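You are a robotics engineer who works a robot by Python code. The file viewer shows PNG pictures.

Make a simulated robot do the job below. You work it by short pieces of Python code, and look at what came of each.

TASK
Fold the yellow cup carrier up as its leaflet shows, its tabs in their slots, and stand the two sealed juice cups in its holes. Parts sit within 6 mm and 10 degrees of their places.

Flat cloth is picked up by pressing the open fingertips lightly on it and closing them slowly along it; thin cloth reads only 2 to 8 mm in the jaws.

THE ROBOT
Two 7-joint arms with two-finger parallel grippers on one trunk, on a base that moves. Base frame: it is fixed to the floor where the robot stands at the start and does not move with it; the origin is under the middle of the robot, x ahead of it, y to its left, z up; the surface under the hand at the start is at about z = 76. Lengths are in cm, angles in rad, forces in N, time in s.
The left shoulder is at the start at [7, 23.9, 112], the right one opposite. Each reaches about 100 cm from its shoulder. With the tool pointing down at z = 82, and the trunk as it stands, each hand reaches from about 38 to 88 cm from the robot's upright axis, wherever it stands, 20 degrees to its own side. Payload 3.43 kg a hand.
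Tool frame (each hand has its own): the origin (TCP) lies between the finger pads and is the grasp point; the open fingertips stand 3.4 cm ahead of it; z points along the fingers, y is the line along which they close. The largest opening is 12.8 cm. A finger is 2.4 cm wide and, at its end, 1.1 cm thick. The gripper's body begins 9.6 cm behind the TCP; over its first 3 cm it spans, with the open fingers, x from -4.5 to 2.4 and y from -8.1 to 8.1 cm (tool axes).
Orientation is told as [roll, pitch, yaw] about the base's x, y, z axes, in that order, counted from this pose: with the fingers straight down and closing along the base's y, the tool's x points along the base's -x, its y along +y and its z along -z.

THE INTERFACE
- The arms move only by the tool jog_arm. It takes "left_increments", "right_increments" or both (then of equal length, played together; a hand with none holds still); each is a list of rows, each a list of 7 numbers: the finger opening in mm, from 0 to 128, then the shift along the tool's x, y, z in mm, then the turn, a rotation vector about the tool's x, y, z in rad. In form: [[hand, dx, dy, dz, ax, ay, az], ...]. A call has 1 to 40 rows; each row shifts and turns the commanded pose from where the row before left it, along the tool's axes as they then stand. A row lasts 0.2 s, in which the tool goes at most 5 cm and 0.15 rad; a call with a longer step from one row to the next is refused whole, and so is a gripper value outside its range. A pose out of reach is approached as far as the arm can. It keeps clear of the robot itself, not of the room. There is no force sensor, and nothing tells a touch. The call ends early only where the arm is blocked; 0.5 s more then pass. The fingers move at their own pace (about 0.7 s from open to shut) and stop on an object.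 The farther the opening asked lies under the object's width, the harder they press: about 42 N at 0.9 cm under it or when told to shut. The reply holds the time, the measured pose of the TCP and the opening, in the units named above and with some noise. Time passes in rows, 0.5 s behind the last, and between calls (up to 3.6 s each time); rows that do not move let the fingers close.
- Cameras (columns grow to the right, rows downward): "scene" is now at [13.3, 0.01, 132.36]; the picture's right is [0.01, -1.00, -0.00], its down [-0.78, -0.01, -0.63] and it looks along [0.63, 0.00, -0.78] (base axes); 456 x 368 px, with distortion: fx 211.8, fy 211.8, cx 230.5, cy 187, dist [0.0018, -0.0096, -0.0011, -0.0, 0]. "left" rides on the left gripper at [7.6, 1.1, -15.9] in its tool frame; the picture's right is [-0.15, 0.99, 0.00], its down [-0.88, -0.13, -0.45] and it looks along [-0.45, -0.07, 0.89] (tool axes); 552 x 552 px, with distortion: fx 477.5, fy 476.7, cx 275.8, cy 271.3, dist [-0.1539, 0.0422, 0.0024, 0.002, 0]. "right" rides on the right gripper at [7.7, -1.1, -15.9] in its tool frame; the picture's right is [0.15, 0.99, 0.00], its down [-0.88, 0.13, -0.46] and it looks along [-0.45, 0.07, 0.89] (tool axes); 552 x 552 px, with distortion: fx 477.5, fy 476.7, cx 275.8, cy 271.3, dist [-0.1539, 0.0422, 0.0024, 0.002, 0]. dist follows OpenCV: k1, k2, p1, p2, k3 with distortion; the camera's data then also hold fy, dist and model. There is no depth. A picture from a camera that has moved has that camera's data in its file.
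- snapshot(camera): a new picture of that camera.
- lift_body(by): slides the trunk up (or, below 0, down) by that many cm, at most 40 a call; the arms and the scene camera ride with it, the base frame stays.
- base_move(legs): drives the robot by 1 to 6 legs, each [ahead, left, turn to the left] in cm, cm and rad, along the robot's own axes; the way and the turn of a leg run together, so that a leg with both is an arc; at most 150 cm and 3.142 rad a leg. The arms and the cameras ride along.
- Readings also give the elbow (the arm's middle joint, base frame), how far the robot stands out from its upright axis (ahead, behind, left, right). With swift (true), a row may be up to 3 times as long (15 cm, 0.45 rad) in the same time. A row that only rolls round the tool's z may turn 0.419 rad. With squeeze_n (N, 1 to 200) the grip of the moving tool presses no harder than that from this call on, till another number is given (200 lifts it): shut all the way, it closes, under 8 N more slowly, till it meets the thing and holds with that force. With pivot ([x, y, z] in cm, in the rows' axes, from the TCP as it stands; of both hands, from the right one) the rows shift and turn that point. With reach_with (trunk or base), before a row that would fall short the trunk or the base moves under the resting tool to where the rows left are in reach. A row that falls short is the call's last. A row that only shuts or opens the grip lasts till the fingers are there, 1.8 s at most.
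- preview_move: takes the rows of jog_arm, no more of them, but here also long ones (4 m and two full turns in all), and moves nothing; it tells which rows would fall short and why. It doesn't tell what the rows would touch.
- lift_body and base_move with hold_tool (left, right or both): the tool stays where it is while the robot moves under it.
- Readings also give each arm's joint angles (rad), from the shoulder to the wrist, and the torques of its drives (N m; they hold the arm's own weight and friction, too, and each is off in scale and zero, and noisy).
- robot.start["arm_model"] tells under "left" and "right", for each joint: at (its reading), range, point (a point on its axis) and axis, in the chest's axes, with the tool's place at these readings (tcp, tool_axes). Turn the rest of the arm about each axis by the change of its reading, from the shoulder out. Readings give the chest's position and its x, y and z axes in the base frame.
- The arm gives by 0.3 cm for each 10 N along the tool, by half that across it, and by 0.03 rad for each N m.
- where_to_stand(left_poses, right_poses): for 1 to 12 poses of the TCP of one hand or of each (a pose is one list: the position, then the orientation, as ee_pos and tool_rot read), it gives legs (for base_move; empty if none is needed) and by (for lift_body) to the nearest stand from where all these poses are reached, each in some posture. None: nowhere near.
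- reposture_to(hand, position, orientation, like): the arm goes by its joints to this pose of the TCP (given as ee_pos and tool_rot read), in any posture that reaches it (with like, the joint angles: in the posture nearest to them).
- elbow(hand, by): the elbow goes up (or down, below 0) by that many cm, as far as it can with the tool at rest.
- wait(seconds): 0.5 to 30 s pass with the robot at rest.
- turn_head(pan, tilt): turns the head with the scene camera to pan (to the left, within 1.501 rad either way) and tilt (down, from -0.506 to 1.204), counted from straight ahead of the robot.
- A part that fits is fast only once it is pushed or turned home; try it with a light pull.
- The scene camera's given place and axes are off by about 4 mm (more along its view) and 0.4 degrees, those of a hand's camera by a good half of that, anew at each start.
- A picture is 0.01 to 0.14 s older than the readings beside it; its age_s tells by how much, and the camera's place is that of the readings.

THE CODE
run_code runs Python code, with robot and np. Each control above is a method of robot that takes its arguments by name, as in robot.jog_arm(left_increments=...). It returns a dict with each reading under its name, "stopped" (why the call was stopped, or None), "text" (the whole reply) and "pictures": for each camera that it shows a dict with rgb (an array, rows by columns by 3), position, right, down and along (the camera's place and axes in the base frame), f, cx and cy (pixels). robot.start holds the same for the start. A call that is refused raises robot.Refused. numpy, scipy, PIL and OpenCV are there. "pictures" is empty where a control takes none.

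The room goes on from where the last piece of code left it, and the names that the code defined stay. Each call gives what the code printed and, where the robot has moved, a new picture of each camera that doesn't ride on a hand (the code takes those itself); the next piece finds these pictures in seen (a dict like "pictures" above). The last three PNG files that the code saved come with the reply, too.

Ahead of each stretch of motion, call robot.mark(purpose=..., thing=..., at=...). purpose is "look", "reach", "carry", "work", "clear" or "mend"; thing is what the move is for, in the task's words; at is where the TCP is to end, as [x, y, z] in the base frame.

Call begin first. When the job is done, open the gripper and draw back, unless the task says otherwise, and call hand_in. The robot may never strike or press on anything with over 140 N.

Request:
begin()

```text
The code runs in /workdir/runs/start0.
time: 0.0
left_ee_pos: [69.16, 20.1, 101.64]
left_tool_rot: [0.001, 0.001, 0.001]
left_width: 12.78
left_joint angles: [1.52, 0.483, -1.086, 1.389, 1.429, -2.014, 0.862]
left_joint torques: [38.78, 4.69, 6.24, 3.1, 0.3, 0.0, 0.23]
left_elbow: [46.57, 41.33, 111.59]
right_ee_pos: [46.57, -23.63, 99.61]
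right_tool_rot: [0.0, 0.0, -0.001]
right_width: 12.81
right_joint angles: [1.401, 0.808, -0.983, 2.222, -1.377, 2.009, -1.719]
right_joint torques: [20.39, 2.27, 8.14, -2.15, -0.01, 0.25, 0.15]
right_elbow: [38.49, -52.95, 108.42]
trunk travel left (down, up): [-60.0, 34.0]
robot x, y, heading: [-0.2, 0.12, -0.001]
stands out: [75.0, 29.9, 50.0, 61.3]
chest position: [0.56, -0.1, 111.96]
chest axes: [[1.0, 0.0, -0.0044], [0.0, 1.0, 0.0004], [0.0044, -0.0004, 1.0]]
head pan, tilt: [0.007, 0.885]
at 0 s; pictures: scene
```

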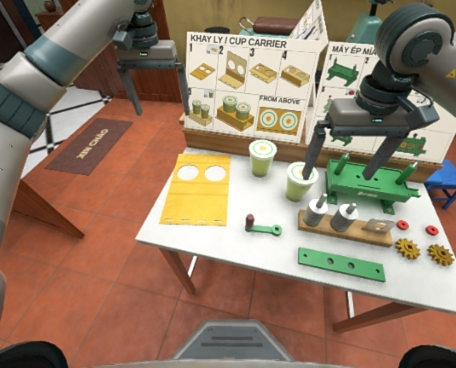

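```python
import numpy as np, cv2
from PIL import Image
print(robot.start.keys())
print(robot.start['text'])
P={}
for c in ['scene','left','right']:
    r=robot.snapshot(camera=c)
    P[c]=r['pictures'][c]
    print(c,{k:v for k,v in P[c].items() if k!='rgb'})
def save(rgb,name,box=None,s=1):
    im=Image.fromarray(np.asarray(rgb).astype(np.uint8))
    if box: im=im.crop(box)
    if s!=1: im=im.resize((int(im.width*s),int(im.height*s)),Image.LANCZOS)
    im.save(name)
save(P['scene']['rgb'],'s.png',(130,10,400,290),4)
save(P['left']['rgb'],'l.png',None,2)
save(P['right']['rgb'],'r.png',None,2)
print(robot.start['arm_model'])
```

```text
dict_keys(['stopped', 'text', 'time', 'left_ee_pos', 'left_tool_rot', 'left_width', 'left_joint angles', 'left_joint torques', 'left_elbow', 'right_ee_pos', 'right_tool_rot', 'right_width', 'right_joint angles', 'right_joint torques', 'right_elbow', 'trunk travel left (down, up)', 'robot x, y, heading', 'stands out', 'chest position', 'chest axes', 'head pan, tilt', 'pictures', 'arm_model'])
time: 0.0
left_ee_pos: [69.16, 20.1, 101.64]
left_tool_rot: [0.001, 0.001, 0.001]
left_width: 12.78
left_joint angles: [1.52, 0.483, -1.086, 1.389, 1.429, -2.014, 0.862]
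left_joint torques: [38.78, 4.69, 6.24, 3.1, 0.3, 0.0, 0.23]
left_elbow: [46.57, 41.33, 111.59]
right_ee_pos: [46.57, -23.63, 99.61]
right_tool_rot: [0.0, 0.0, -0.001]
right_width: 12.81
right_joint angles: [1.401, 0.808, -0.983, 2.222, -1.377, 2.009, -1.719]
right_joint torques: [20.39, 2.27, 8.14, -2.15, -0.01, 0.25, 0.15]
right_elbow: [38.49, -52.95, 108.42]
trunk travel left (down, up): [-60.0, 34.0]
robot x, y, heading: [-0.2, 0.12, -0.001]
stands out: [75.0, 29.9, 50.0, 61.3]
chest position: [0.56, -0.1, 111.96]
chest axes: [[1.0, 0.0, -0.0044], [0.0, 1.0, 0.0004], [0.0044, -0.0004, 1.0]]
head pan, tilt: [0.007, 0.885]
scene {'position': array([1.3300e+01, 1.0000e-02, 1.3236e+02]), 'right': array([ 6.8e-03, -1.0e+00, -4.0e-04]), 'down': array([-0.7766, -0.005 , -0.63  ]), 'along': array([ 0.63  ,  0.0046, -0.7766]), 'f': 211.8, 'cx': 230.5, 'cy': 187.0, 'fy': 211.8, 'dist': array([ 0.0018, -0.0096, -0.0011, -0.    ,  0.    ]), 'model': 'radial', 'age_s': 0.104}
left {'position': array([ 61.55,  21.07, 117.67]), 'right': array([0.1436, 0.9897, 0.0021]), 'down': array([ 0.8814, -0.1289,  0.4544]), 'along': array([ 0.4499, -0.0634, -0.8908]), 'f': 477.5, 'cx': 275.8, 'cy': 271.3, 'fy': 476.7, 'dist': array([-0.1539,  0.0422,  0.0024,  0.002 ,  0.    ]), 'model': 'radial', 'age_s': 0.088}
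right {'position': array([ 38.9 , -24.87, 115.33]), 'right': array([-0.1457,  0.9893, -0.0011]), 'down': array([0.8813, 0.1303, 0.4543]), 'along': array([ 0.4496,  0.0653, -0.8908]), 'f': 477.5, 'cx': 275.8, 'cy': 271.3, 'fy': 476.7, 'dist': array([-0.1539,  0.0422,  0.0024,  0.002 ,  0.    ]), 'model': 'radial', 'age_s': 0.084}
{'left': {'at': [1.52071, 0.48258, -1.0849, 1.38876, 1.42925, -2.01376, 0.86272], 'range': [[-1.15192, 2.96706], [-0.40143, 2.56563], [-2.56563, 2.56563], [0.03491, 2.51327], [-2.86234, 2.86234], [-2.00713, 2.00713], [-3.00197, 3.00197]], 'point': [[6.5, 16.37, 0.06], [6.5, 23.99, 0.06], [17.88, 29.95, -0.47], [45.82, 41.31, -0.22], [54.7, 35.87, 4.05], [68.07, 20.17, 13.97], [68.12, 20.17, 8.47]], 'axis': [[0.0, -1.0, 0.0004], [0.0457, 0.0004, 0.999], [-0.8849, -0.4641, 0.0406], [0.1761, -0.414, -0.8931], [-0.5843, 0.6861, -0.4334], [-0.7594, -0.6506, -0.0061], [-0.008, 0.0, 1.0]], 'slides': [False, False, False, False, False, False, False], 'tcp': [68.26, 20.17, -9.63], 'tool_axes': [[-1.0, -0.0002, -0.008], [-0.0002, 1.0, -0.0001], [0.008, 0.0, -1.0]]}, 'right': {'at': [1.40098, 0.80739, -0.98245, 2.22146, -1.37776, 2.00975, -1.71967], 'range': [[-1.15192, 2.96706], [-0.40143, 2.56563], [-2.56563, 2.56563], [0.03491, 2.51327], [-2.86234, 2.86234], [-2.00713, 2.00713], [-3.00197, 3.00197]], 'point': [[6.5, -16.29, 0.07], [6.5, -23.9, 0.07], [15.27, -33.19, -1.39], [37.95, -52.97, -3.33], [42.49, -44.07, 1.85], [45.5, -23.57, 11.58], [45.54, -23.58, 6.08]], 'axis': [[0.0, -1.0, 0.0004], [-0.1646, -0.0004, -0.9864], [0.682, -0.7225, -0.1136], [-0.2585, -0.3834, 0.8867], [0.1313, 0.8954, 0.4254], [-0.9889, 0.1487, -0.0076], [0.0076, -0.0006, -1.0]], 'slides': [False, False, False, False, False, False, False], 'tcp': [45.68, -23.59, -12.02], 'tool_axes':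 [[-1.0, 0.0004, -0.0076], [0.0004, 1.0, -0.0006], [0.0076, -0.0006, -1.0]]}}
at 0 s; pictures: s.png, l.png, r.png
```

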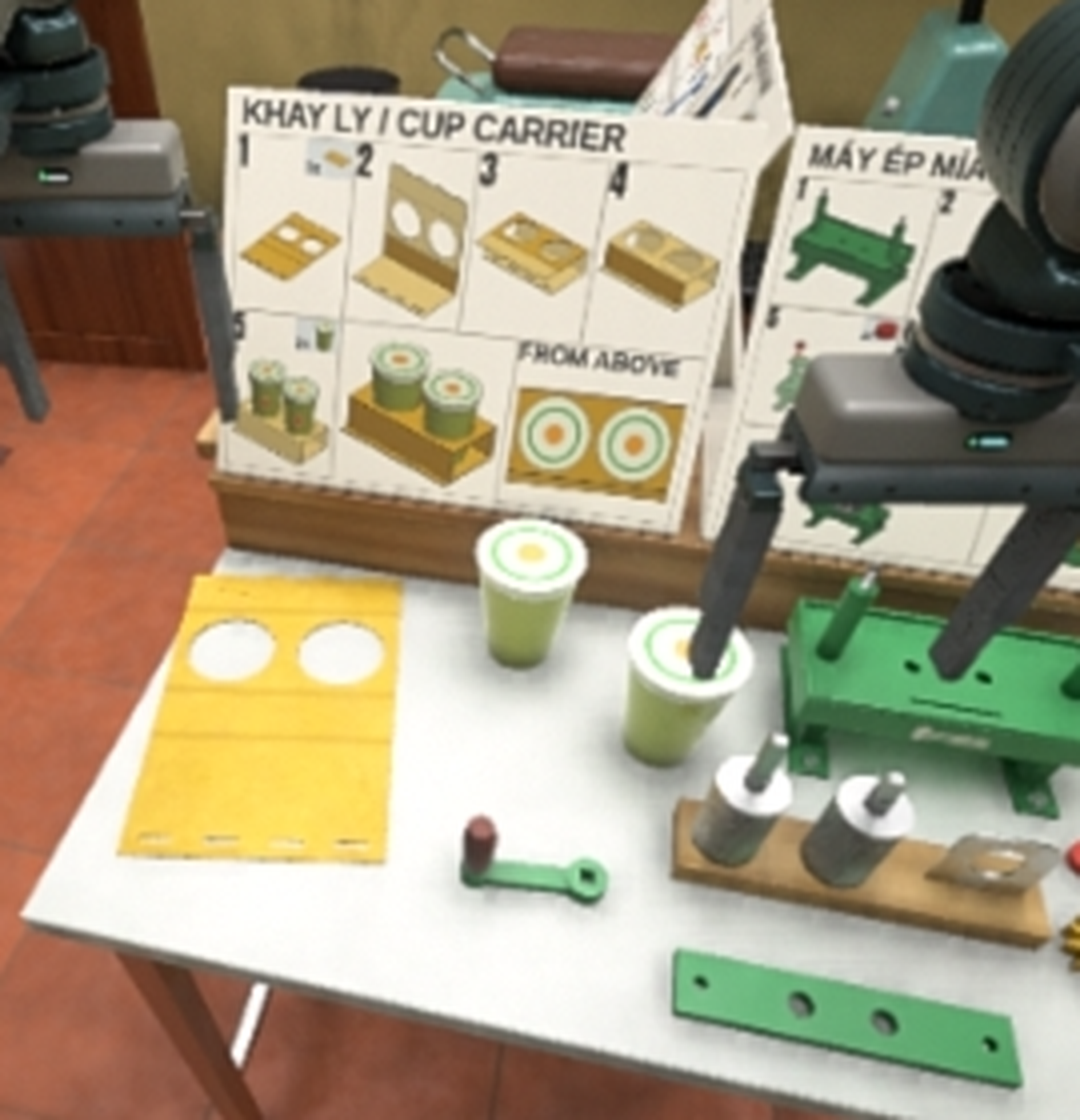

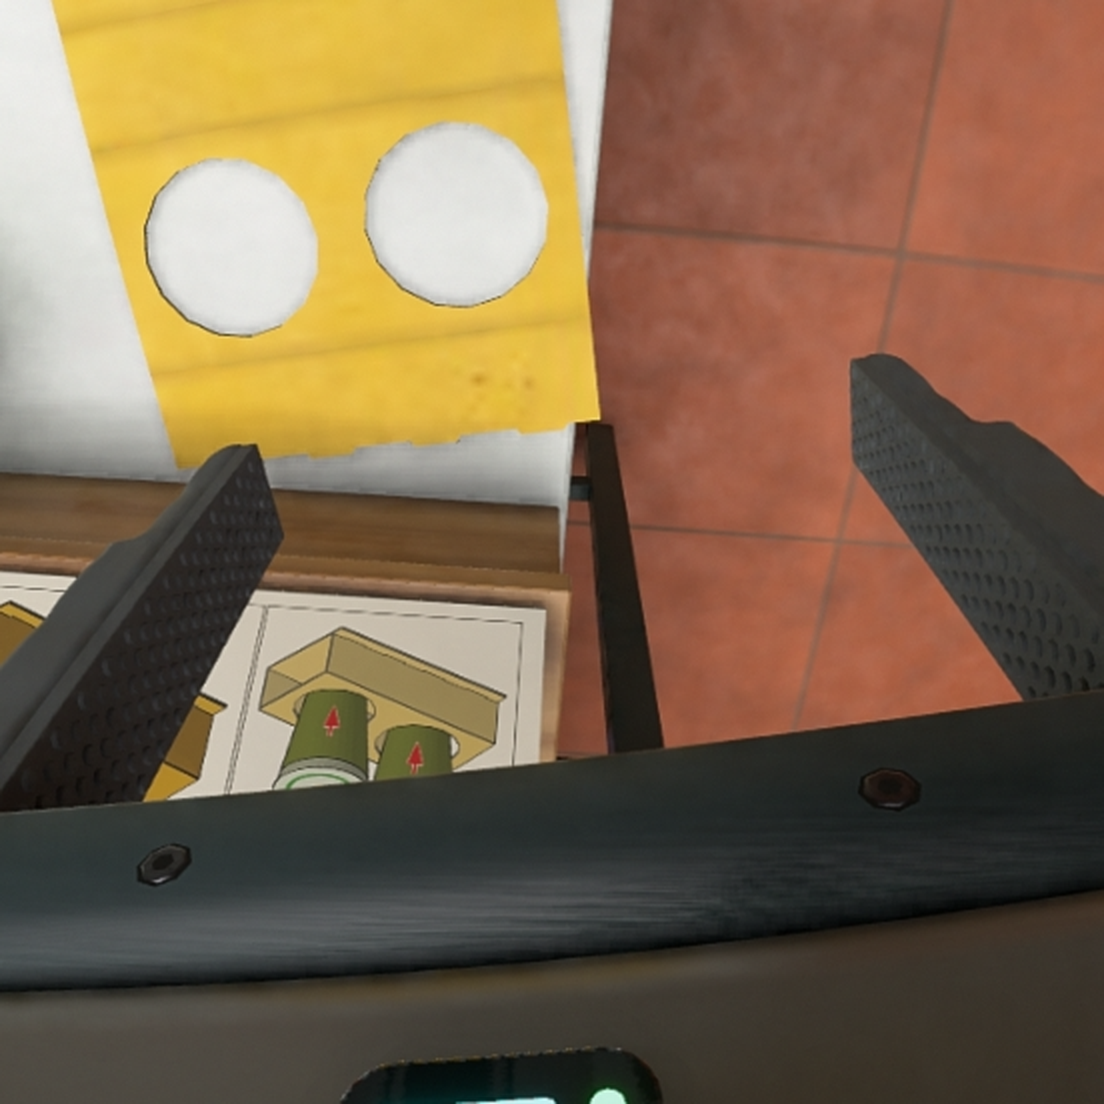

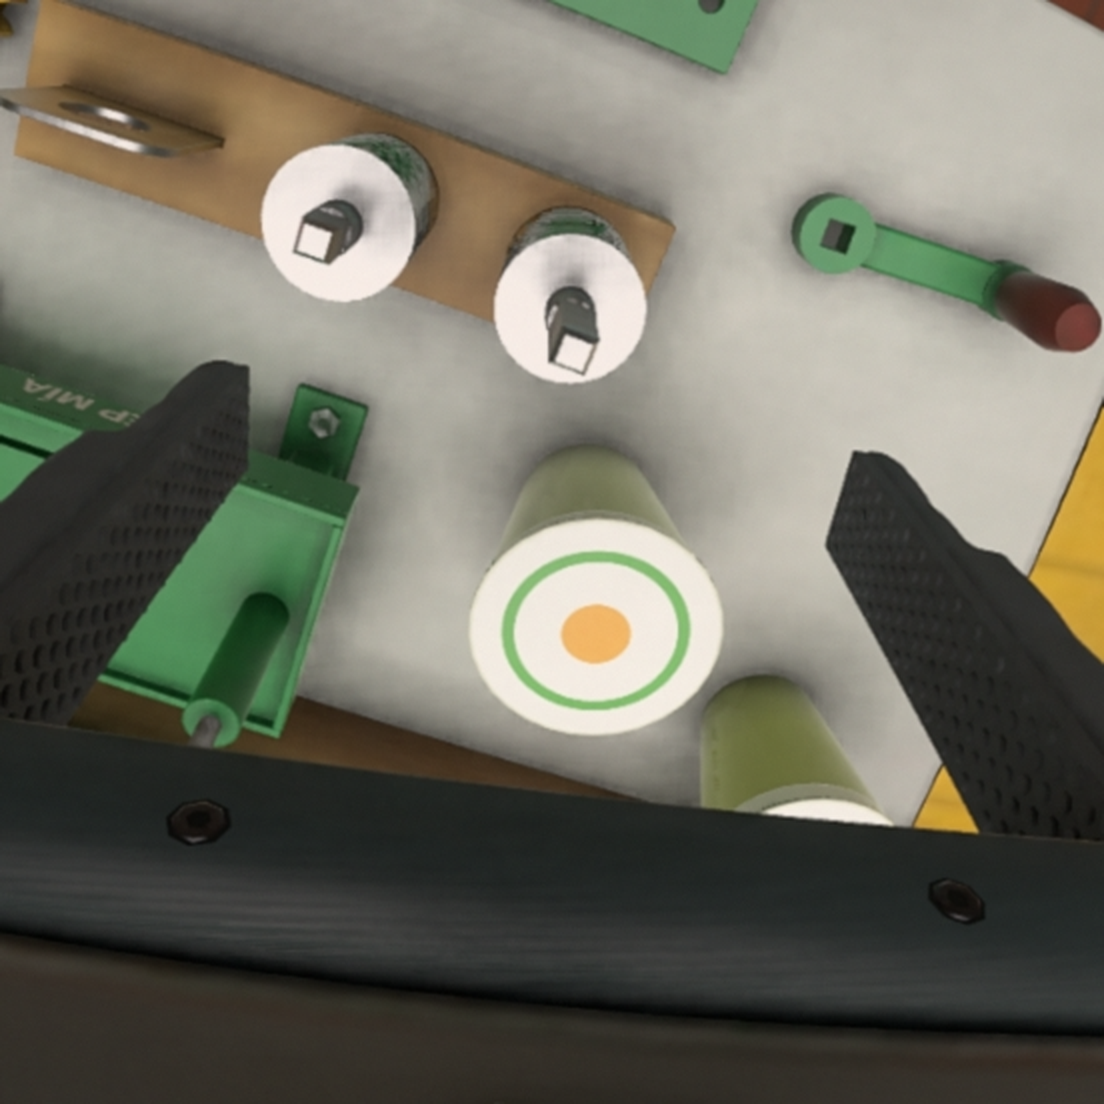

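```python
def avg(c,n=8):
    ims=[];
    for i in range(n):
        p=robot.snapshot(camera=c)['pictures'][c]; ims.append(p['rgb'].astype(float))
    p=dict(p); p['rgb']=np.mean(ims,0); return p
S0=avg('scene',12); L0=avg('left',4); R0=avg('right',4)
save(S0['rgb'],'a.png',(182,28,325,145),8)
save(S0['rgb'],'b.png',(150,140,250,235),10)
save(L0['rgb'],'c.png',(60,170,330,420),4)
```

```text
at 0 s; pictures: a.png, b.png, c.png
```

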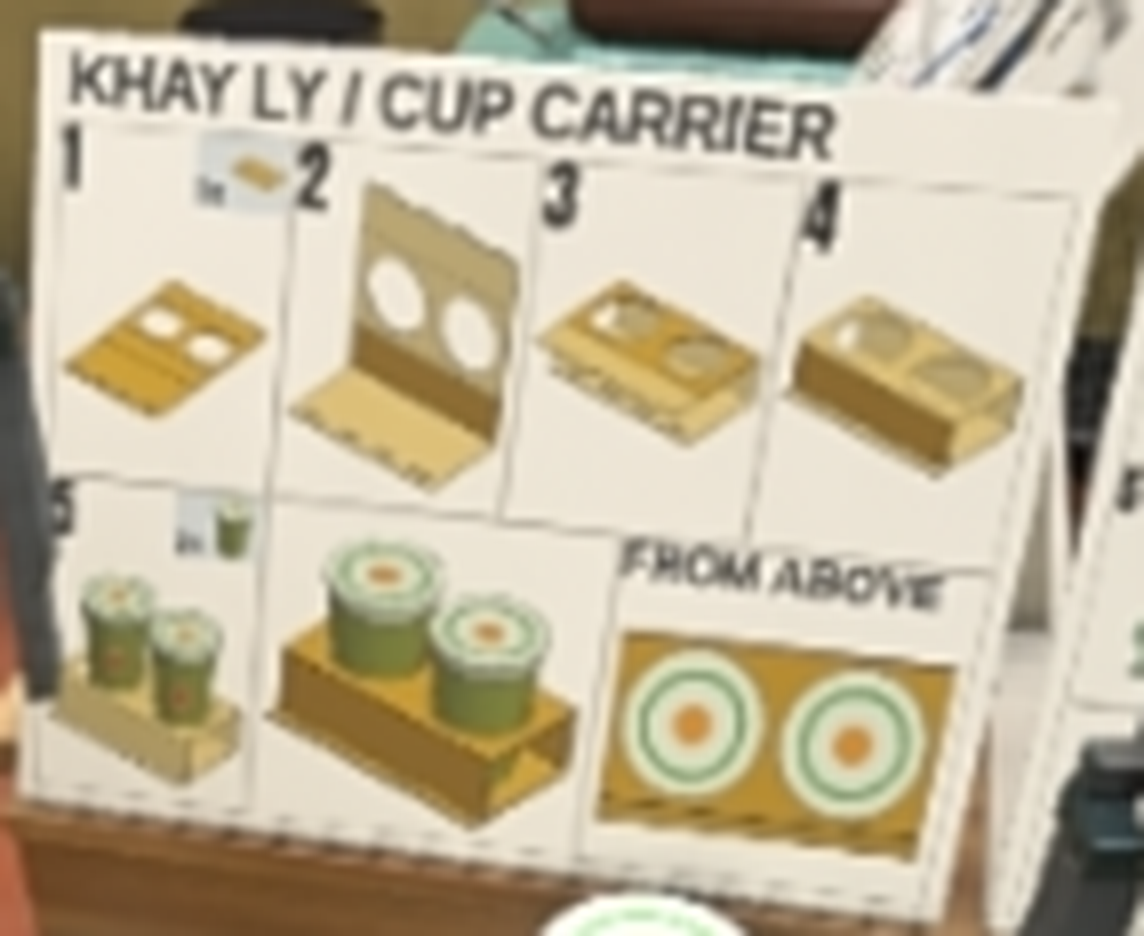

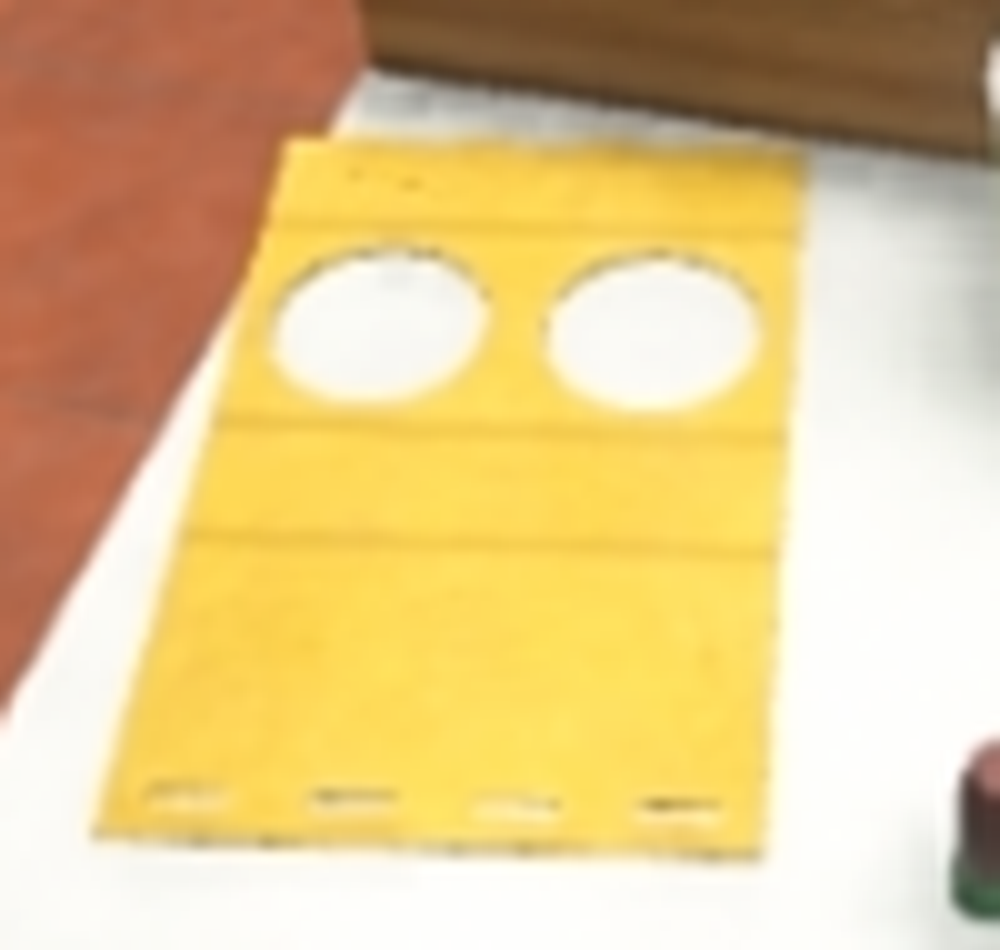

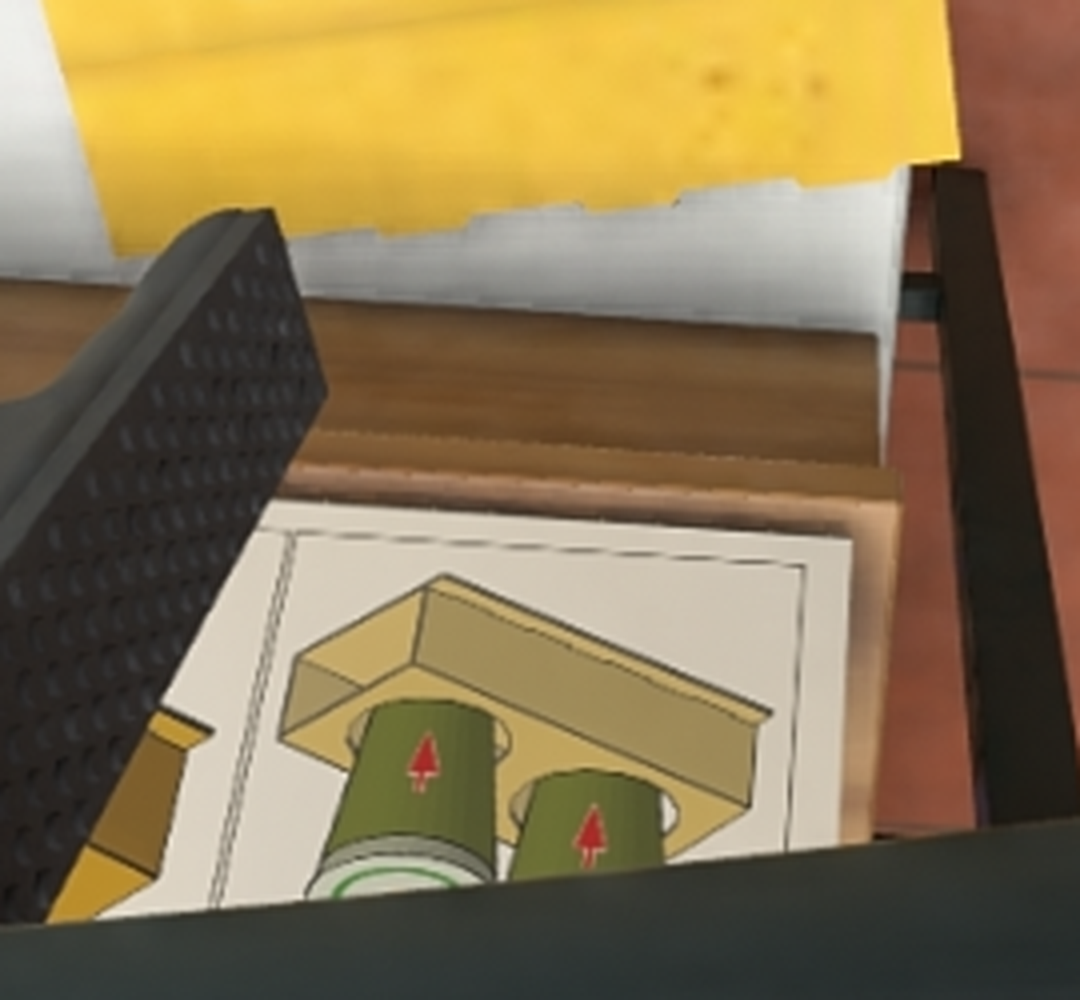

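```python
from scipy.spatial.transform import Rotation as Rot
from scipy.optimize import least_squares
def Kd(p): return np.array([[p['f'],0,p['cx']],[0,p['fy'],p['cy']],[0,0,1.]]), np.array(p['dist'],float)
def Rc(p):
    M=np.array([p['right'],p['down'],p['along']],float).T
    u,s,vt=np.linalg.svd(M); return u@vt
def ray(p,uv):
    K,d=Kd(p); n=cv2.undistortPointsIter(np.array(uv,float).reshape(-1,1,2),K,d,None,None,(cv2.TERM_CRITERIA_COUNT|cv2.TERM_CRITERIA_EPS,50,1e-9)).reshape(-1,2)
    v=np.c_[n,np.ones(len(n))]@Rc(p).T
    return v/np.linalg.norm(v,axis=1,keepdims=True)
def onz(p,uv,z):
    v=ray(p,uv); o=np.array(p['position']); return o+v*((z-o[2])/v[:,2])[:,None]
def proj(p,X):
    K,d=Kd(p); Xc=(np.array(X,float).reshape(-1,3)-p['position'])@Rc(p)
    return cv2.projectPoints(Xc,np.zeros(3),np.zeros(3),K,d)[0].reshape(-1,2)
def tri(obs):
    A=np.zeros((3,3));b=np.zeros(3)
    for p,uv in obs:
        v=ray(p,uv)[0];M=np.eye(3)-np.outer(v,v);A+=M;b+=M@p['position']
    X=np.linalg.solve(A,b); return X,[np.round(proj(p,X)[0]-uv,1) for p,uv in obs]
def ortho(p,z,x0,x1,y0,y1,s=25):
    xs=np.arange(x1,x0,-1/s); ys=np.arange(y1,y0,-1/s)
    XX,YY=np.meshgrid(xs,ys,indexing='ij')
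    uv=proj(p,np.c_[XX.ravel(),YY.ravel(),np.full(XX.size,z)]).astype(np.float32)
    im=cv2.remap(np.asarray(p['rgb']).astype(np.float32),uv[:,0].reshape(XX.shape),uv[:,1].reshape(XX.shape),cv2.INTER_CUBIC)
    im=np.clip(im,0,255).astype(np.uint8).copy()
    for x in range(int(np.ceil(x0/5))*5,int(x1)+1,5):
        r=int(round((x1-x)*s)); cv2.line(im,(0,r),(15,r),(0,0,255),1); cv2.putText(im,str(x),(16,r+4),0,0.45,(0,0,255),1)
    for y in range(int(np.ceil(y0/5))*5,int(y1)+1,5):
        c=int(round((y1-y)*s)); cv2.line(im,(c,0),(c,15),(0,0,255),1); cv2.putText(im,str(y),(c-8,28),0,0.45,(0,0,255),1)
    return im
np.set_printoptions(precision=3,suppress=True,linewidth=160)
def sp(u,v,box,s): return np.array([box[0]+(u+.5)/s-.5,box[1]+(v+.5)/s-.5])
b=(150,140)
pairs={'farL':(sp(286,139,b,10),sp(960,160,(60,170),4)),'farR':(sp(808,153,b,10),sp(117,257,(60,170),4)),
'holeL':(sp(381,325,b,10),sp(456,214,(0,0),2)),'holeR':(sp(653,332,b,10),sp(232,247,(0,0),2)),
'spot':(sp(410,184,b,10),sp(715,75,(60,170),4))}
for k,(a,c) in pairs.items(): print(k,tri([(S0,a),(L0,c)]))
print('crank',tri([(S0,sp(590,877,(130,10),4)),(R0,sp(838,235,(0,0),2))]))
print('cup2',tri([(S0,sp(688,650,(130,10),4)),(R0,sp(596,634,(0,0),2))]))
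print('bar corner',tri([(S0,sp(678,950,(130,10),4)),(R0,sp(725,72,(0,0),2))]))
save(ortho(S0,76,25,85,-35,35,16),'a.png')
save(ortho(L0,76,50,85,-5,30,30),'b.png')
save(ortho(R0,76,25,75,-40,10,20),'c.png')
```

```text
farL (array([76.846, 21.275, 75.155]), [array([ 0.2, -0.1]), array([ 0.8, -0.5])])
farR (array([76.188,  0.47 , 75.154]), [array([ 0.1, -0.1]), array([ 0.5, -0.5])])
holeL (array([66.552, 16.198, 75.287]), [array([-0.1,  0. ]), array([-0.4,  0.3])])
holeR (array([66.268,  6.132, 75.316]), [array([ 0., -0.]), array([ 0., -0.])])
spot (array([73.867, 15.94 , 75.523]), [array([ 0.1, -0.1]), array([ 0.4, -0.3])])
crank (array([ 42.738, -13.103,  77.252]), [array([-0.6, -0.7]), array([-1.4, -2.8])])
cup2 (array([ 56.721, -20.749,  86.31 ]), [array([-0.3, -0.6]), array([-0.8, -2.8])])
bar corner (array([ 37.553, -18.641,  76.409]), [array([-0.6, -0.6]), array([-1.5, -2.5])])
at 0 s; pictures: a.png, b.png, c.png
```

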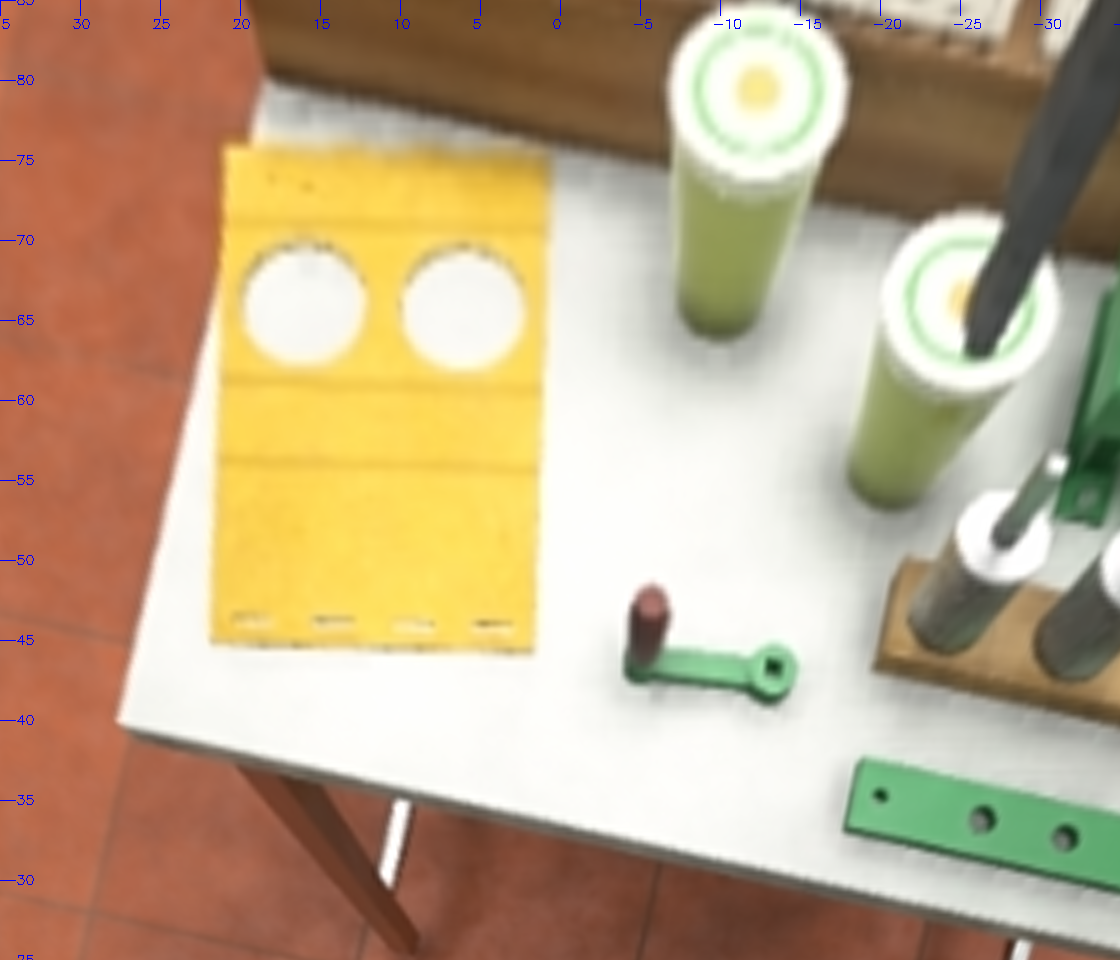

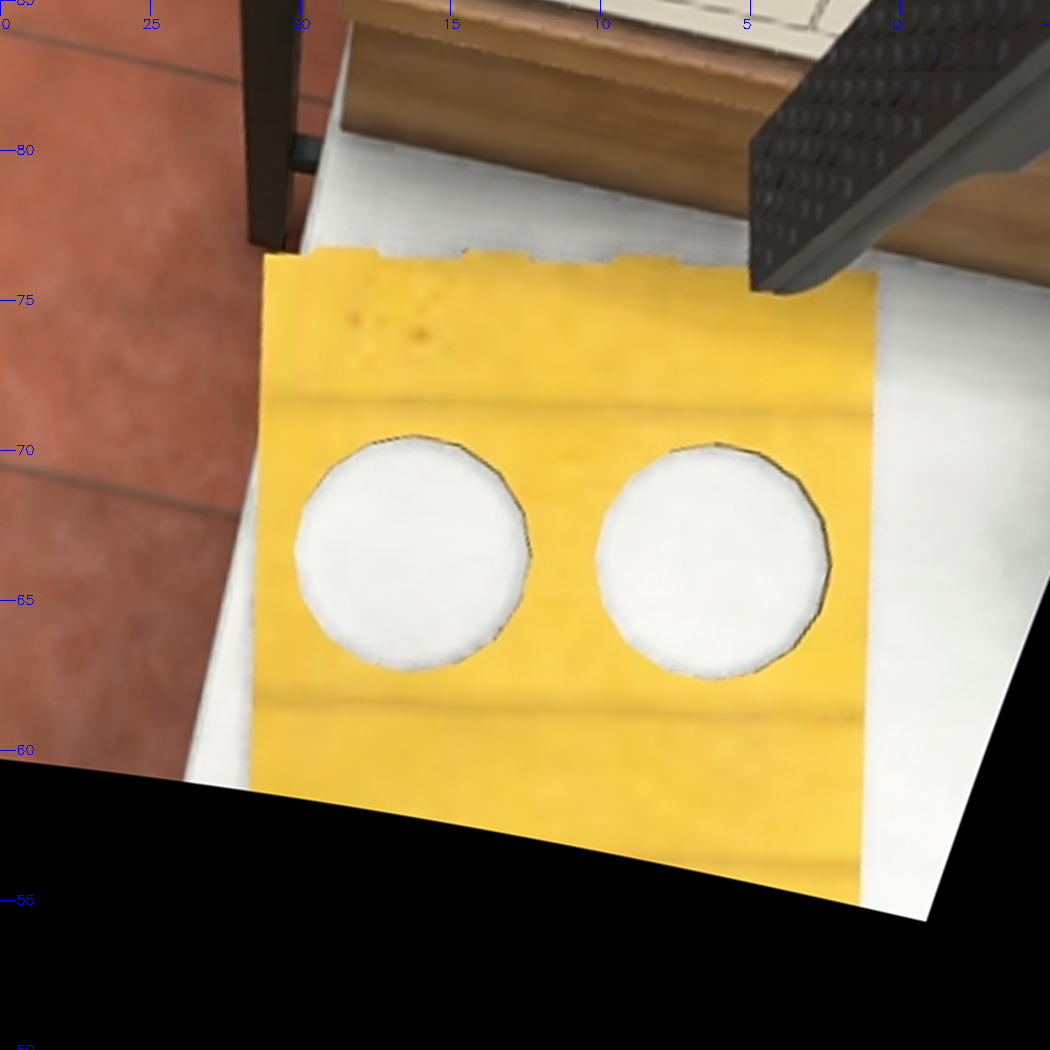

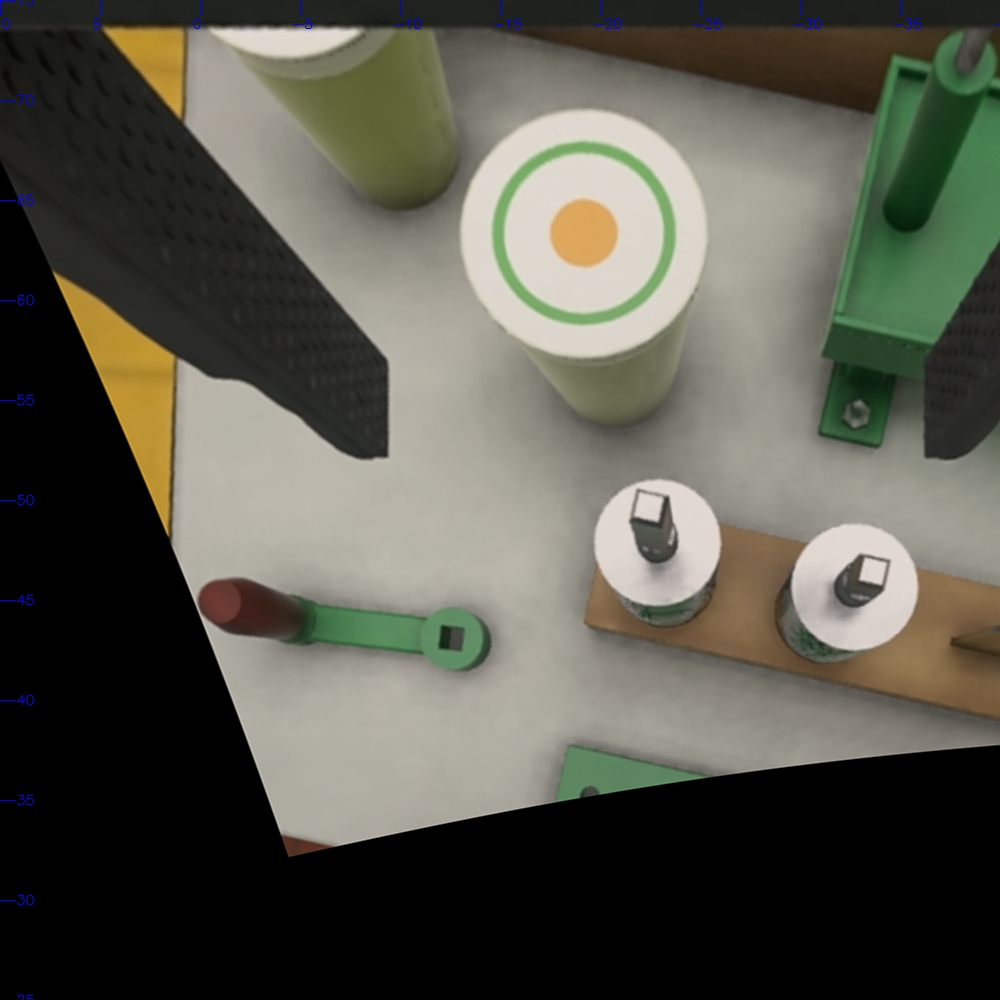

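```python
AM=robot.start['arm_model']
def fk(side,q,chest=np.array([0.56,-0.1,111.96]),CA=None,full=False):
    m=AM[side]; R=np.eye(3); t=np.zeros(3); pts=[]
    for i in range(7):
        a=np.array(m['axis'][i]);a=a/np.linalg.norm(a);p=np.array(m['point'][i])
        pts.append(R@p+t)
        Ri=Rot.from_rotvec(a*(q[i]-m['at'][i])).as_matrix()
        t=R@(p-Ri@p)+t; R=R@Ri
    if CA is None: CA=np.array(robot.start['chest axes']).T
    pos=chest+CA@(R@np.array(m['tcp'])+t); Rt=CA@R@np.array(m['tool_axes']).T
    if full: return pos,Rt,[chest+CA@p for p in pts]
    return pos,Rt
R00=np.diag([-1.,1,-1])
def rpy2R(r): return Rot.from_euler('xyz',r).as_matrix()@R00
def R2rpy(R): return Rot.from_matrix(R@R00.T).as_euler('xyz')
def ik(side,p,R,q0,chest=np.array([0.56,-0.1,111.96]),w=0.02):
    rg=np.array(AM[side]['range']); q0=np.clip(q0,rg[:,0]+1e-3,rg[:,1]-1e-3)
    def f(q):
        pp,RR=fk(side,q,chest); return np.r_[pp-p,20*Rot.from_matrix(RR@R.T).as_rotvec(),w*(q-q0)]
    s=least_squares(f,q0,bounds=(rg[:,0],rg[:,1])); return s.x,np.linalg.norm(s.fun[:6])
print(fk('left',robot.start['left_joint angles']))
# surroundings
print('leg foot',onz(S0,[[82,232]],0),'left table edge',onz(S0,[[20,180],[2,232]],75))
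print('own table leg',onz(S0,[[192,292]],0), 'base front',onz(S0,[[235,321]],25),onz(S0,[[235,321]],15))
print('ledge',tri([(S0,sp(212,478,(130,10),4)),(L0,sp(898,470,(60,170),4))]),tri([(S0,sp(228,546,(130,10),4)),(L0,sp(878,335,(60,170),4))]))
print('crank top',tri([(S0,sp(481,824,(130,10),4)),(R0,sp(1077,326,(0,0),2))]))
print('shaft',tri([(S0,sp(778,740,(130,10),4)),(R0,sp(574,354,(0,0),2))]))
Rg=np.array([[-1,0,0],[0,0,-1],[0,-1,0]],float).T
print(np.linalg.det(Rg))
def Rth(th): return Rot.from_rotvec([0,-th,0]).as_matrix()@Rg
rng=np.random.default_rng(0)
for ch in [np.array([0.56,-0.1,111.96]),np.array([0.56,-0.1,100])]:
  for k in range(8):
    q0=np.array(robot.start['left_joint angles'])+(rng.normal(size=7)*1.2 if k else 0)
    q,e=ik('left',np.array([74,21,76.]),Rg,q0,ch); 
    q2,e2=ik('left',np.array([74,21,76.]),Rth(0.3),q,ch)
    print(ch[2],q,round(e,2),'dq7',round(q2[6]-q[6],2),fk('left',q,ch,full=True)[2][3])
```

```text
(array([ 68.764,  20.11 , 101.96 ]), array([[-1.   ,  0.   ,  0.002],
       [ 0.   ,  1.   ,  0.002],
       [-0.002,  0.002, -1.   ]]))
leg foot [[ 80.054 102.64    0.   ]] left table edge [[62.486 76.38  75.   ]
 [41.854 68.932 75.   ]]
own table leg [[42.822 22.379  0.   ]] base front [[25.836 -1.804 25.   ]] [[27.004 -1.973 15.   ]]
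ledge (array([80.311, 18.831, 83.943]), [array([-0.8,  0.5]), array([-3.3,  2.7])]) (array([81.109, 18.598, 75.248]), [array([-0.1,  0.1]), array([-0.5,  0.4])])
crank top (array([43.821, -5.016, 82.474]), [array([-0.2, -0.3]), array([-0.5, -1.2])])
shaft (array([ 45.854, -23.347,  89.541]), [array([-0.5, -0.5]), array([-1.5, -2.7])])
1.0
111.96 [ 1.035  0.334 -1.008  0.173  2.6   -1.708 -0.442] 1.31 dq7 -0.3 [43.536 35.336 92.385]
111.96 [ 1.012  0.312 -0.586  0.173  2.191 -1.735 -0.412] 1.31 dq7 -0.3 [43.535 35.335 92.383]
111.96 [ 1.022  0.324 -0.793  0.173  2.392 -1.72  -0.426] 1.31 dq7 -0.3 [43.536 35.335 92.385]
111.96 [ 1.018  0.321 -0.723  0.173  2.324 -1.725 -0.421] 1.31 dq7 -0.3 [43.535 35.336 92.383]
111.96 [ 1.122  0.333 -2.174  0.173 -2.561 -1.71  -0.547] 1.31 dq7 -0.29 [43.539 35.334 92.389]
111.96 [ 1.026  0.328 -0.866  0.173  2.463 -1.716 -0.431] 1.31 dq7 -0.3 [43.535 35.336 92.384]
111.96 [ 1.029  0.33  -0.909  0.173  2.505 -1.713 -0.434] 1.31 dq7 -0.3 [43.535 35.336 92.384]
111.96 [ 1.022  0.324 -0.787  0.173  2.386 -1.721 -0.425] 1.31 dq7 -0.3 [43.535 35.336 92.384]
100.0 [ 0.919  0.398 -0.323  0.709  2.068 -1.675  0.018] 0.0 dq7 -0.3 [40.645 39.547 78.289]
100.0 [ 1.121  0.58  -1.237  0.709  2.862 -1.472 -0.233] 0.0 dq7 -0.28 [41.325 44.788 84.697]
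100.0 [ 1.524  0.313 -2.566  0.571  2.862 -2.007  3.002] 55.03 dq7 0.0 [48.192 35.4   95.357]
100.0 [ 1.121  0.58  -1.237  0.709  2.862 -1.472 -0.233] 0.0 dq7 -0.28 [41.325 44.789 84.697]
100.0 [ 0.954  0.465 -0.569  0.709  2.288 -1.598 -0.036] 0.0 dq7 -0.29 [40.527 41.536 79.673]
100.0 [ 0.945  0.136  0.519  0.709  1.251 -2.007  0.048] 0.0 dq7 -0.3 [42.953 31.304 77.615]
100.0 [ 0.902  0.321 -0.071  0.709  1.835 -1.768  0.055] 0.0 dq7 -0.3 [41.039 37.178 77.345]
100.0 [ 1.121  0.58  -1.237  0.709  2.862 -1.472 -0.233] 0.0 dq7 -0.28 [41.325 44.788 84.697]
at 0 s; pictures: none, as the robot has not moved
```

```python
RgB=np.array([[1,0,0],[0,0,1],[0,-1,0]],float).T
print(np.linalg.det(RgB))
def RB(th): return Rot.from_rotvec([0,-th,0]).as_matrix()@RgB
def chain(a1,a2,a3,H=(56.4,75.7),l=(5,10,2.4)):
    t=np.radians(np.cumsum([a1,a2,a3])); return H[0]+np.dot(l,np.cos(t)),H[1]+np.dot(l,np.sin(t)),t[2]
path=[(0,0,0),(20,15,10),(50,20,15),(90,20,15),(90,50,15),(90,75,20),(90,78,60),(90,82,98),(90,90,90)]
for ch in [np.array([8.56,-0.1,111.96]),np.array([12.56,-0.1,111.96]),np.array([8.56,-0.1,104]),np.array([0.56,-0.1,102])]:
    q=np.array([1.12,0.58,-1.0,0.9,2.5,-1.5,2.8]); print(ch)
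    for a in path:
        x,z,t=chain(*a); q,e=ik('left',np.array([x,22,z]),RB(t),q,ch,w=0.1)
        print(a,np.round([x,z],1),q,round(e,2),fk('left',q,ch,full=True)[2][3])
    q,e=ik('right',np.array([51.5,0.5,78.9]),rpy2R([0.8,0,0]),np.array(robot.start['right_joint angles']),ch,w=0.1); print('R',q,e,fk('right',q,ch,full=True)[2][3])
lp=[[chain(*a)[0],22,chain(*a)[1],*R2rpy(RB(chain(*a)[2]))] for a in path]
print(robot.where_to_stand(left_poses=[list(map(float,p)) for p in lp],right_poses=[[51.5,0.5,78.9,0.8,0,0]])['text'])
print(onz(S0,[[336,328],[415,310]],0))
```

```text
1.0
[  8.56  -0.1  111.96]
(0, 0, 0) [73.8 75.7] [ 0.796  0.626 -0.965  0.859  2.658 -1.449  2.816] 0.0 [42.292 46.814 87.935]
(20, 15, 10) [71.  84.8] [ 0.701  0.758 -0.747  1.262  2.557 -1.307  2.297] 0.0 [37.946 51.744 88.62 ]
(50, 20, 15) [63.2 91.3] [ 0.491  0.872 -0.488  1.664  2.483 -1.19   1.823] 0.0 [31.142 55.707 88.016]
(90, 20, 15) [51.6 92.1] [ 0.079  0.873 -0.1    2.017  2.375 -1.172  1.268] 0.0 [20.488 56.507 84.561]
(90, 50, 15) [46.6 88.1] [-0.121  0.742  0.075  2.079  2.269 -1.287  0.749] 0.0 [14.492 53.02  80.419]
(90, 75, 20) [44.3 83.1] [-0.2    0.596  0.154  2.031  2.17  -1.435  0.178] 0.0 [11.224 48.342 76.877]
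(90, 78, 60) [45. 81.] [-0.162  0.454  0.233  1.973  2.077 -1.59  -0.538] 0.0 [12.043 43.371 73.821]
(90, 82, 98) [46.5 79.7] [-0.099  0.345  0.299  1.912  2.    -1.719 -1.244] 0.0 [14.202 39.287 71.894]
(90, 90, 90) [46.4 78.3] [-0.107  0.338  0.293  1.882  1.987 -1.73  -1.282] 0.0 [13.884 38.975 71.784]
R [ 0.692  0.613 -0.997  2.218 -1.936  1.169 -1.862] 0.0008442833416004333 [ 39.797 -46.398  84.936]
[ 12.56  -0.1  111.96]
(0, 0, 0) [73.8 75.7] [ 0.71   0.727 -0.966  1.078  2.691 -1.342  2.821] 0.0 [42.501 50.369 87.595]
(20, 15, 10) [71.  84.8] [ 0.615  0.838 -0.737  1.423  2.588 -1.229  2.292] 0.0 [38.52  54.266 88.659]
(50, 20, 15) [63.2 91.3] [ 0.389  0.942 -0.458  1.791  2.518 -1.126  1.801] 0.0 [31.771 57.699 88.729]
(90, 20, 15) [51.6 92.1] [-0.061  0.902 -0.017  2.118  2.391 -1.141  1.248] 0.0 [20.684 57.469 85.242]
(90, 50, 15) [46.6 88.1] [-0.251  0.743  0.152  2.166  2.278 -1.279  0.732] 0.0 [14.417 53.236 80.961]
(90, 75, 20) [44.3 83.1] [-0.315  0.583  0.218  2.11   2.177 -1.442  0.162] 0.0 [11.112 48.066 77.379]
(90, 78, 60) [45. 81.] [-0.264  0.434  0.292  2.053  2.087 -1.607 -0.545] 0.0 [12.043 42.76  74.04 ]
(90, 82, 98) [46.5 79.7] [-0.191  0.318  0.357  1.995  2.013 -1.745 -1.24 ] 0.0 [14.412 38.381 71.817]
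(90, 90, 90) [46.4 78.3] [-0.198  0.31   0.351  1.964  1.998 -1.757 -1.28 ] 0.0 [14.1   38.036 71.732]
R [ 0.64   0.626 -1.005  2.328 -2.013  1.189 -1.782] 0.0009429124918553429 [ 42.171 -46.847  83.894]
[  8.56  -0.1  104.  ]
(0, 0, 0) [73.8 75.7] [ 0.841  0.74  -0.968  1.104  2.696 -1.329  2.96 ] 0.0 [41.215 50.805 83.118]
(20, 15, 10) [71.  84.8] [ 0.779  0.829 -0.747  1.401  2.59  -1.237  2.436] 0.0 [38.235 53.987 83.957]
(50, 20, 15) [63.2 91.3] [ 0.596  0.93  -0.482  1.756  2.518 -1.138  1.969] 0.0 [32.513 57.323 83.453]
(90, 20, 15) [51.6 92.1] [ 0.18   0.92  -0.043  2.109  2.407 -1.126  1.457] 0.0 [22.944 57.9   78.993]
(90, 50, 15) [46.6 88.1] [-0.033  0.769  0.164  2.197  2.298 -1.253  0.974] 0.0 [17.271 54.054 73.52 ]
(90, 75, 20) [44.3 83.1] [-0.127  0.6    0.256  2.177  2.201 -1.42   0.422] 0.0 [13.76  48.753 69.021]
(90, 78, 60) [45. 81.] [-0.081  0.437  0.333  2.128  2.113 -1.598 -0.279] 0.0 [15.045 42.992 65.552]
(90, 82, 98) [46.5 79.7] [-0.008  0.308  0.4    2.072  2.04  -1.751 -0.971] 0.0 [17.728 38.102 63.578]
(90, 90, 90) [46.4 78.3] [-0.024  0.298  0.398  2.049  2.026 -1.765 -1.011] 0.0 [17.094 37.685 63.398]
R [ 0.817  0.586 -0.917  2.298 -1.834  1.288 -1.724] 0.0006928391266802655 [ 43.494 -45.513  80.066]
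[  0.56  -0.1  102.  ]
(0, 0, 0) [73.8 75.7] [ 1.036  0.521 -0.966  0.613  2.626 -1.567  2.94 ] 0.0 [41.129 42.884 84.018]
(20, 15, 10) [71.  84.8] [ 0.968  0.666 -0.772  1.047  2.534 -1.403  2.435] 0.0 [37.306 48.562 84.076]
(50, 20, 15) [63.2 91.3] [ 0.804  0.791 -0.541  1.481  2.459 -1.269  1.997] 0.0 [31.539 53.182 82.318]
(90, 20, 15) [51.6 92.1] [ 0.459  0.848 -0.199  1.894  2.373 -1.2    1.493] 0.0 [22.704 55.604 77.634]
(90, 50, 15) [46.6 88.1] [ 0.238  0.758  0.002  2.01   2.28  -1.276  1.004] 0.0 [17.562 53.357 72.585]
(90, 75, 20) [44.3 83.1] [ 0.115  0.625  0.116  2.011  2.186 -1.406  0.453] 0.0 [14.247 49.275 68.126]
(90, 78, 60) [45. 81.] [ 0.132  0.481  0.206  1.964  2.091 -1.561 -0.264] 0.0 [15.19  44.299 65.113]
(90, 82, 98) [46.5 79.7] [ 0.181  0.367  0.276  1.904  2.01  -1.694 -0.978] 0.0 [17.286 40.079 63.575]
(90, 90, 90) [46.4 78.3] [ 0.164  0.359  0.275  1.884  2.    -1.704 -1.014] 0.0 [16.666 39.768 63.286]
R [ 0.926  0.548 -0.902  2.063 -1.708  1.29  -1.881] 0.0005394552279711662 [ 38.569 -44.11   80.855]
solution.py:74: UserWarning: Gimbal lock detected. Setting third angle to zero since it is not possible to uniquely determine all angles.
legs: [[15.0, 0.0, 0.0]]
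by: -10.0
[[  25.804  -55.122    0.   ]
 [  33.92  -101.405    0.   ]]
at 0 s; pictures: scene
```

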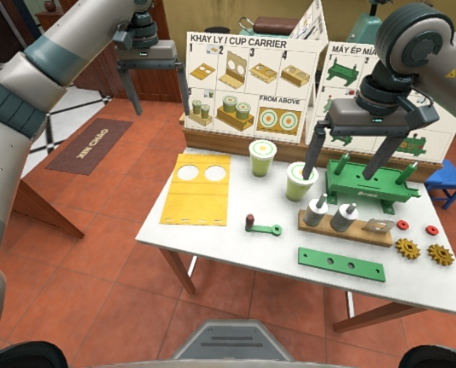

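```python
robot.mark(purpose='reach',thing='yellow cup carrier',at=[77,20,101.6])
r=robot.base_move(legs=[[8,0,0]])
print(r['text'])
S1=avg('scene',8); L1=avg('left',4); R1=avg('right',4)
for p in (S1,L1,R1): print(p['position'],p['along'])
save(L1['rgb'],'b.png',None,2); save(R1['rgb'],'c.png',None,2)
```

```text
time: 1.8
left_ee_pos: [76.88, 19.9, 101.8]
left_tool_rot: [0.002, 0.002, -0.001]
left_width: 12.78
left_joint angles: [1.522, 0.482, -1.086, 1.388, 1.429, -2.014, 0.862]
left_joint torques: [38.95, 5.23, 6.76, 2.59, 0.07, 0.12, 0.19]
left_elbow: [54.3, 40.87, 111.62]
right_ee_pos: [54.12, -23.78, 99.52]
right_tool_rot: [0.0, 0.0, -0.003]
right_width: 12.81
right_joint angles: [1.401, 0.808, -0.983, 2.22, -1.377, 2.011, -1.721]
right_joint torques: [19.95, 3.12, 7.87, -2.83, -0.09, 0.13, 0.07]
right_elbow: [45.84, -53.0, 108.27]
trunk travel left (down, up): [-60.0, 34.0]
robot x, y, heading: [7.65, 0.23, -0.003]
stands out: [74.9, 29.9, 49.9, 61.4]
chest position: [8.2, -0.13, 111.99]
chest axes: [[1.0, -0.0019, -0.004], [0.0019, 1.0, 0.0004], [0.004, -0.0004, 1.0]]
head pan, tilt: [0.007, 0.885]
[ 20.93  -0.02 132.36] [ 0.63   0.003 -0.776]
[ 69.24  20.87 117.79] [ 0.451 -0.066 -0.89 ]
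[ 46.57 -25.09 115.48] [ 0.45   0.065 -0.891]
at 2 s; pictures: scene, b.png, c.png
```

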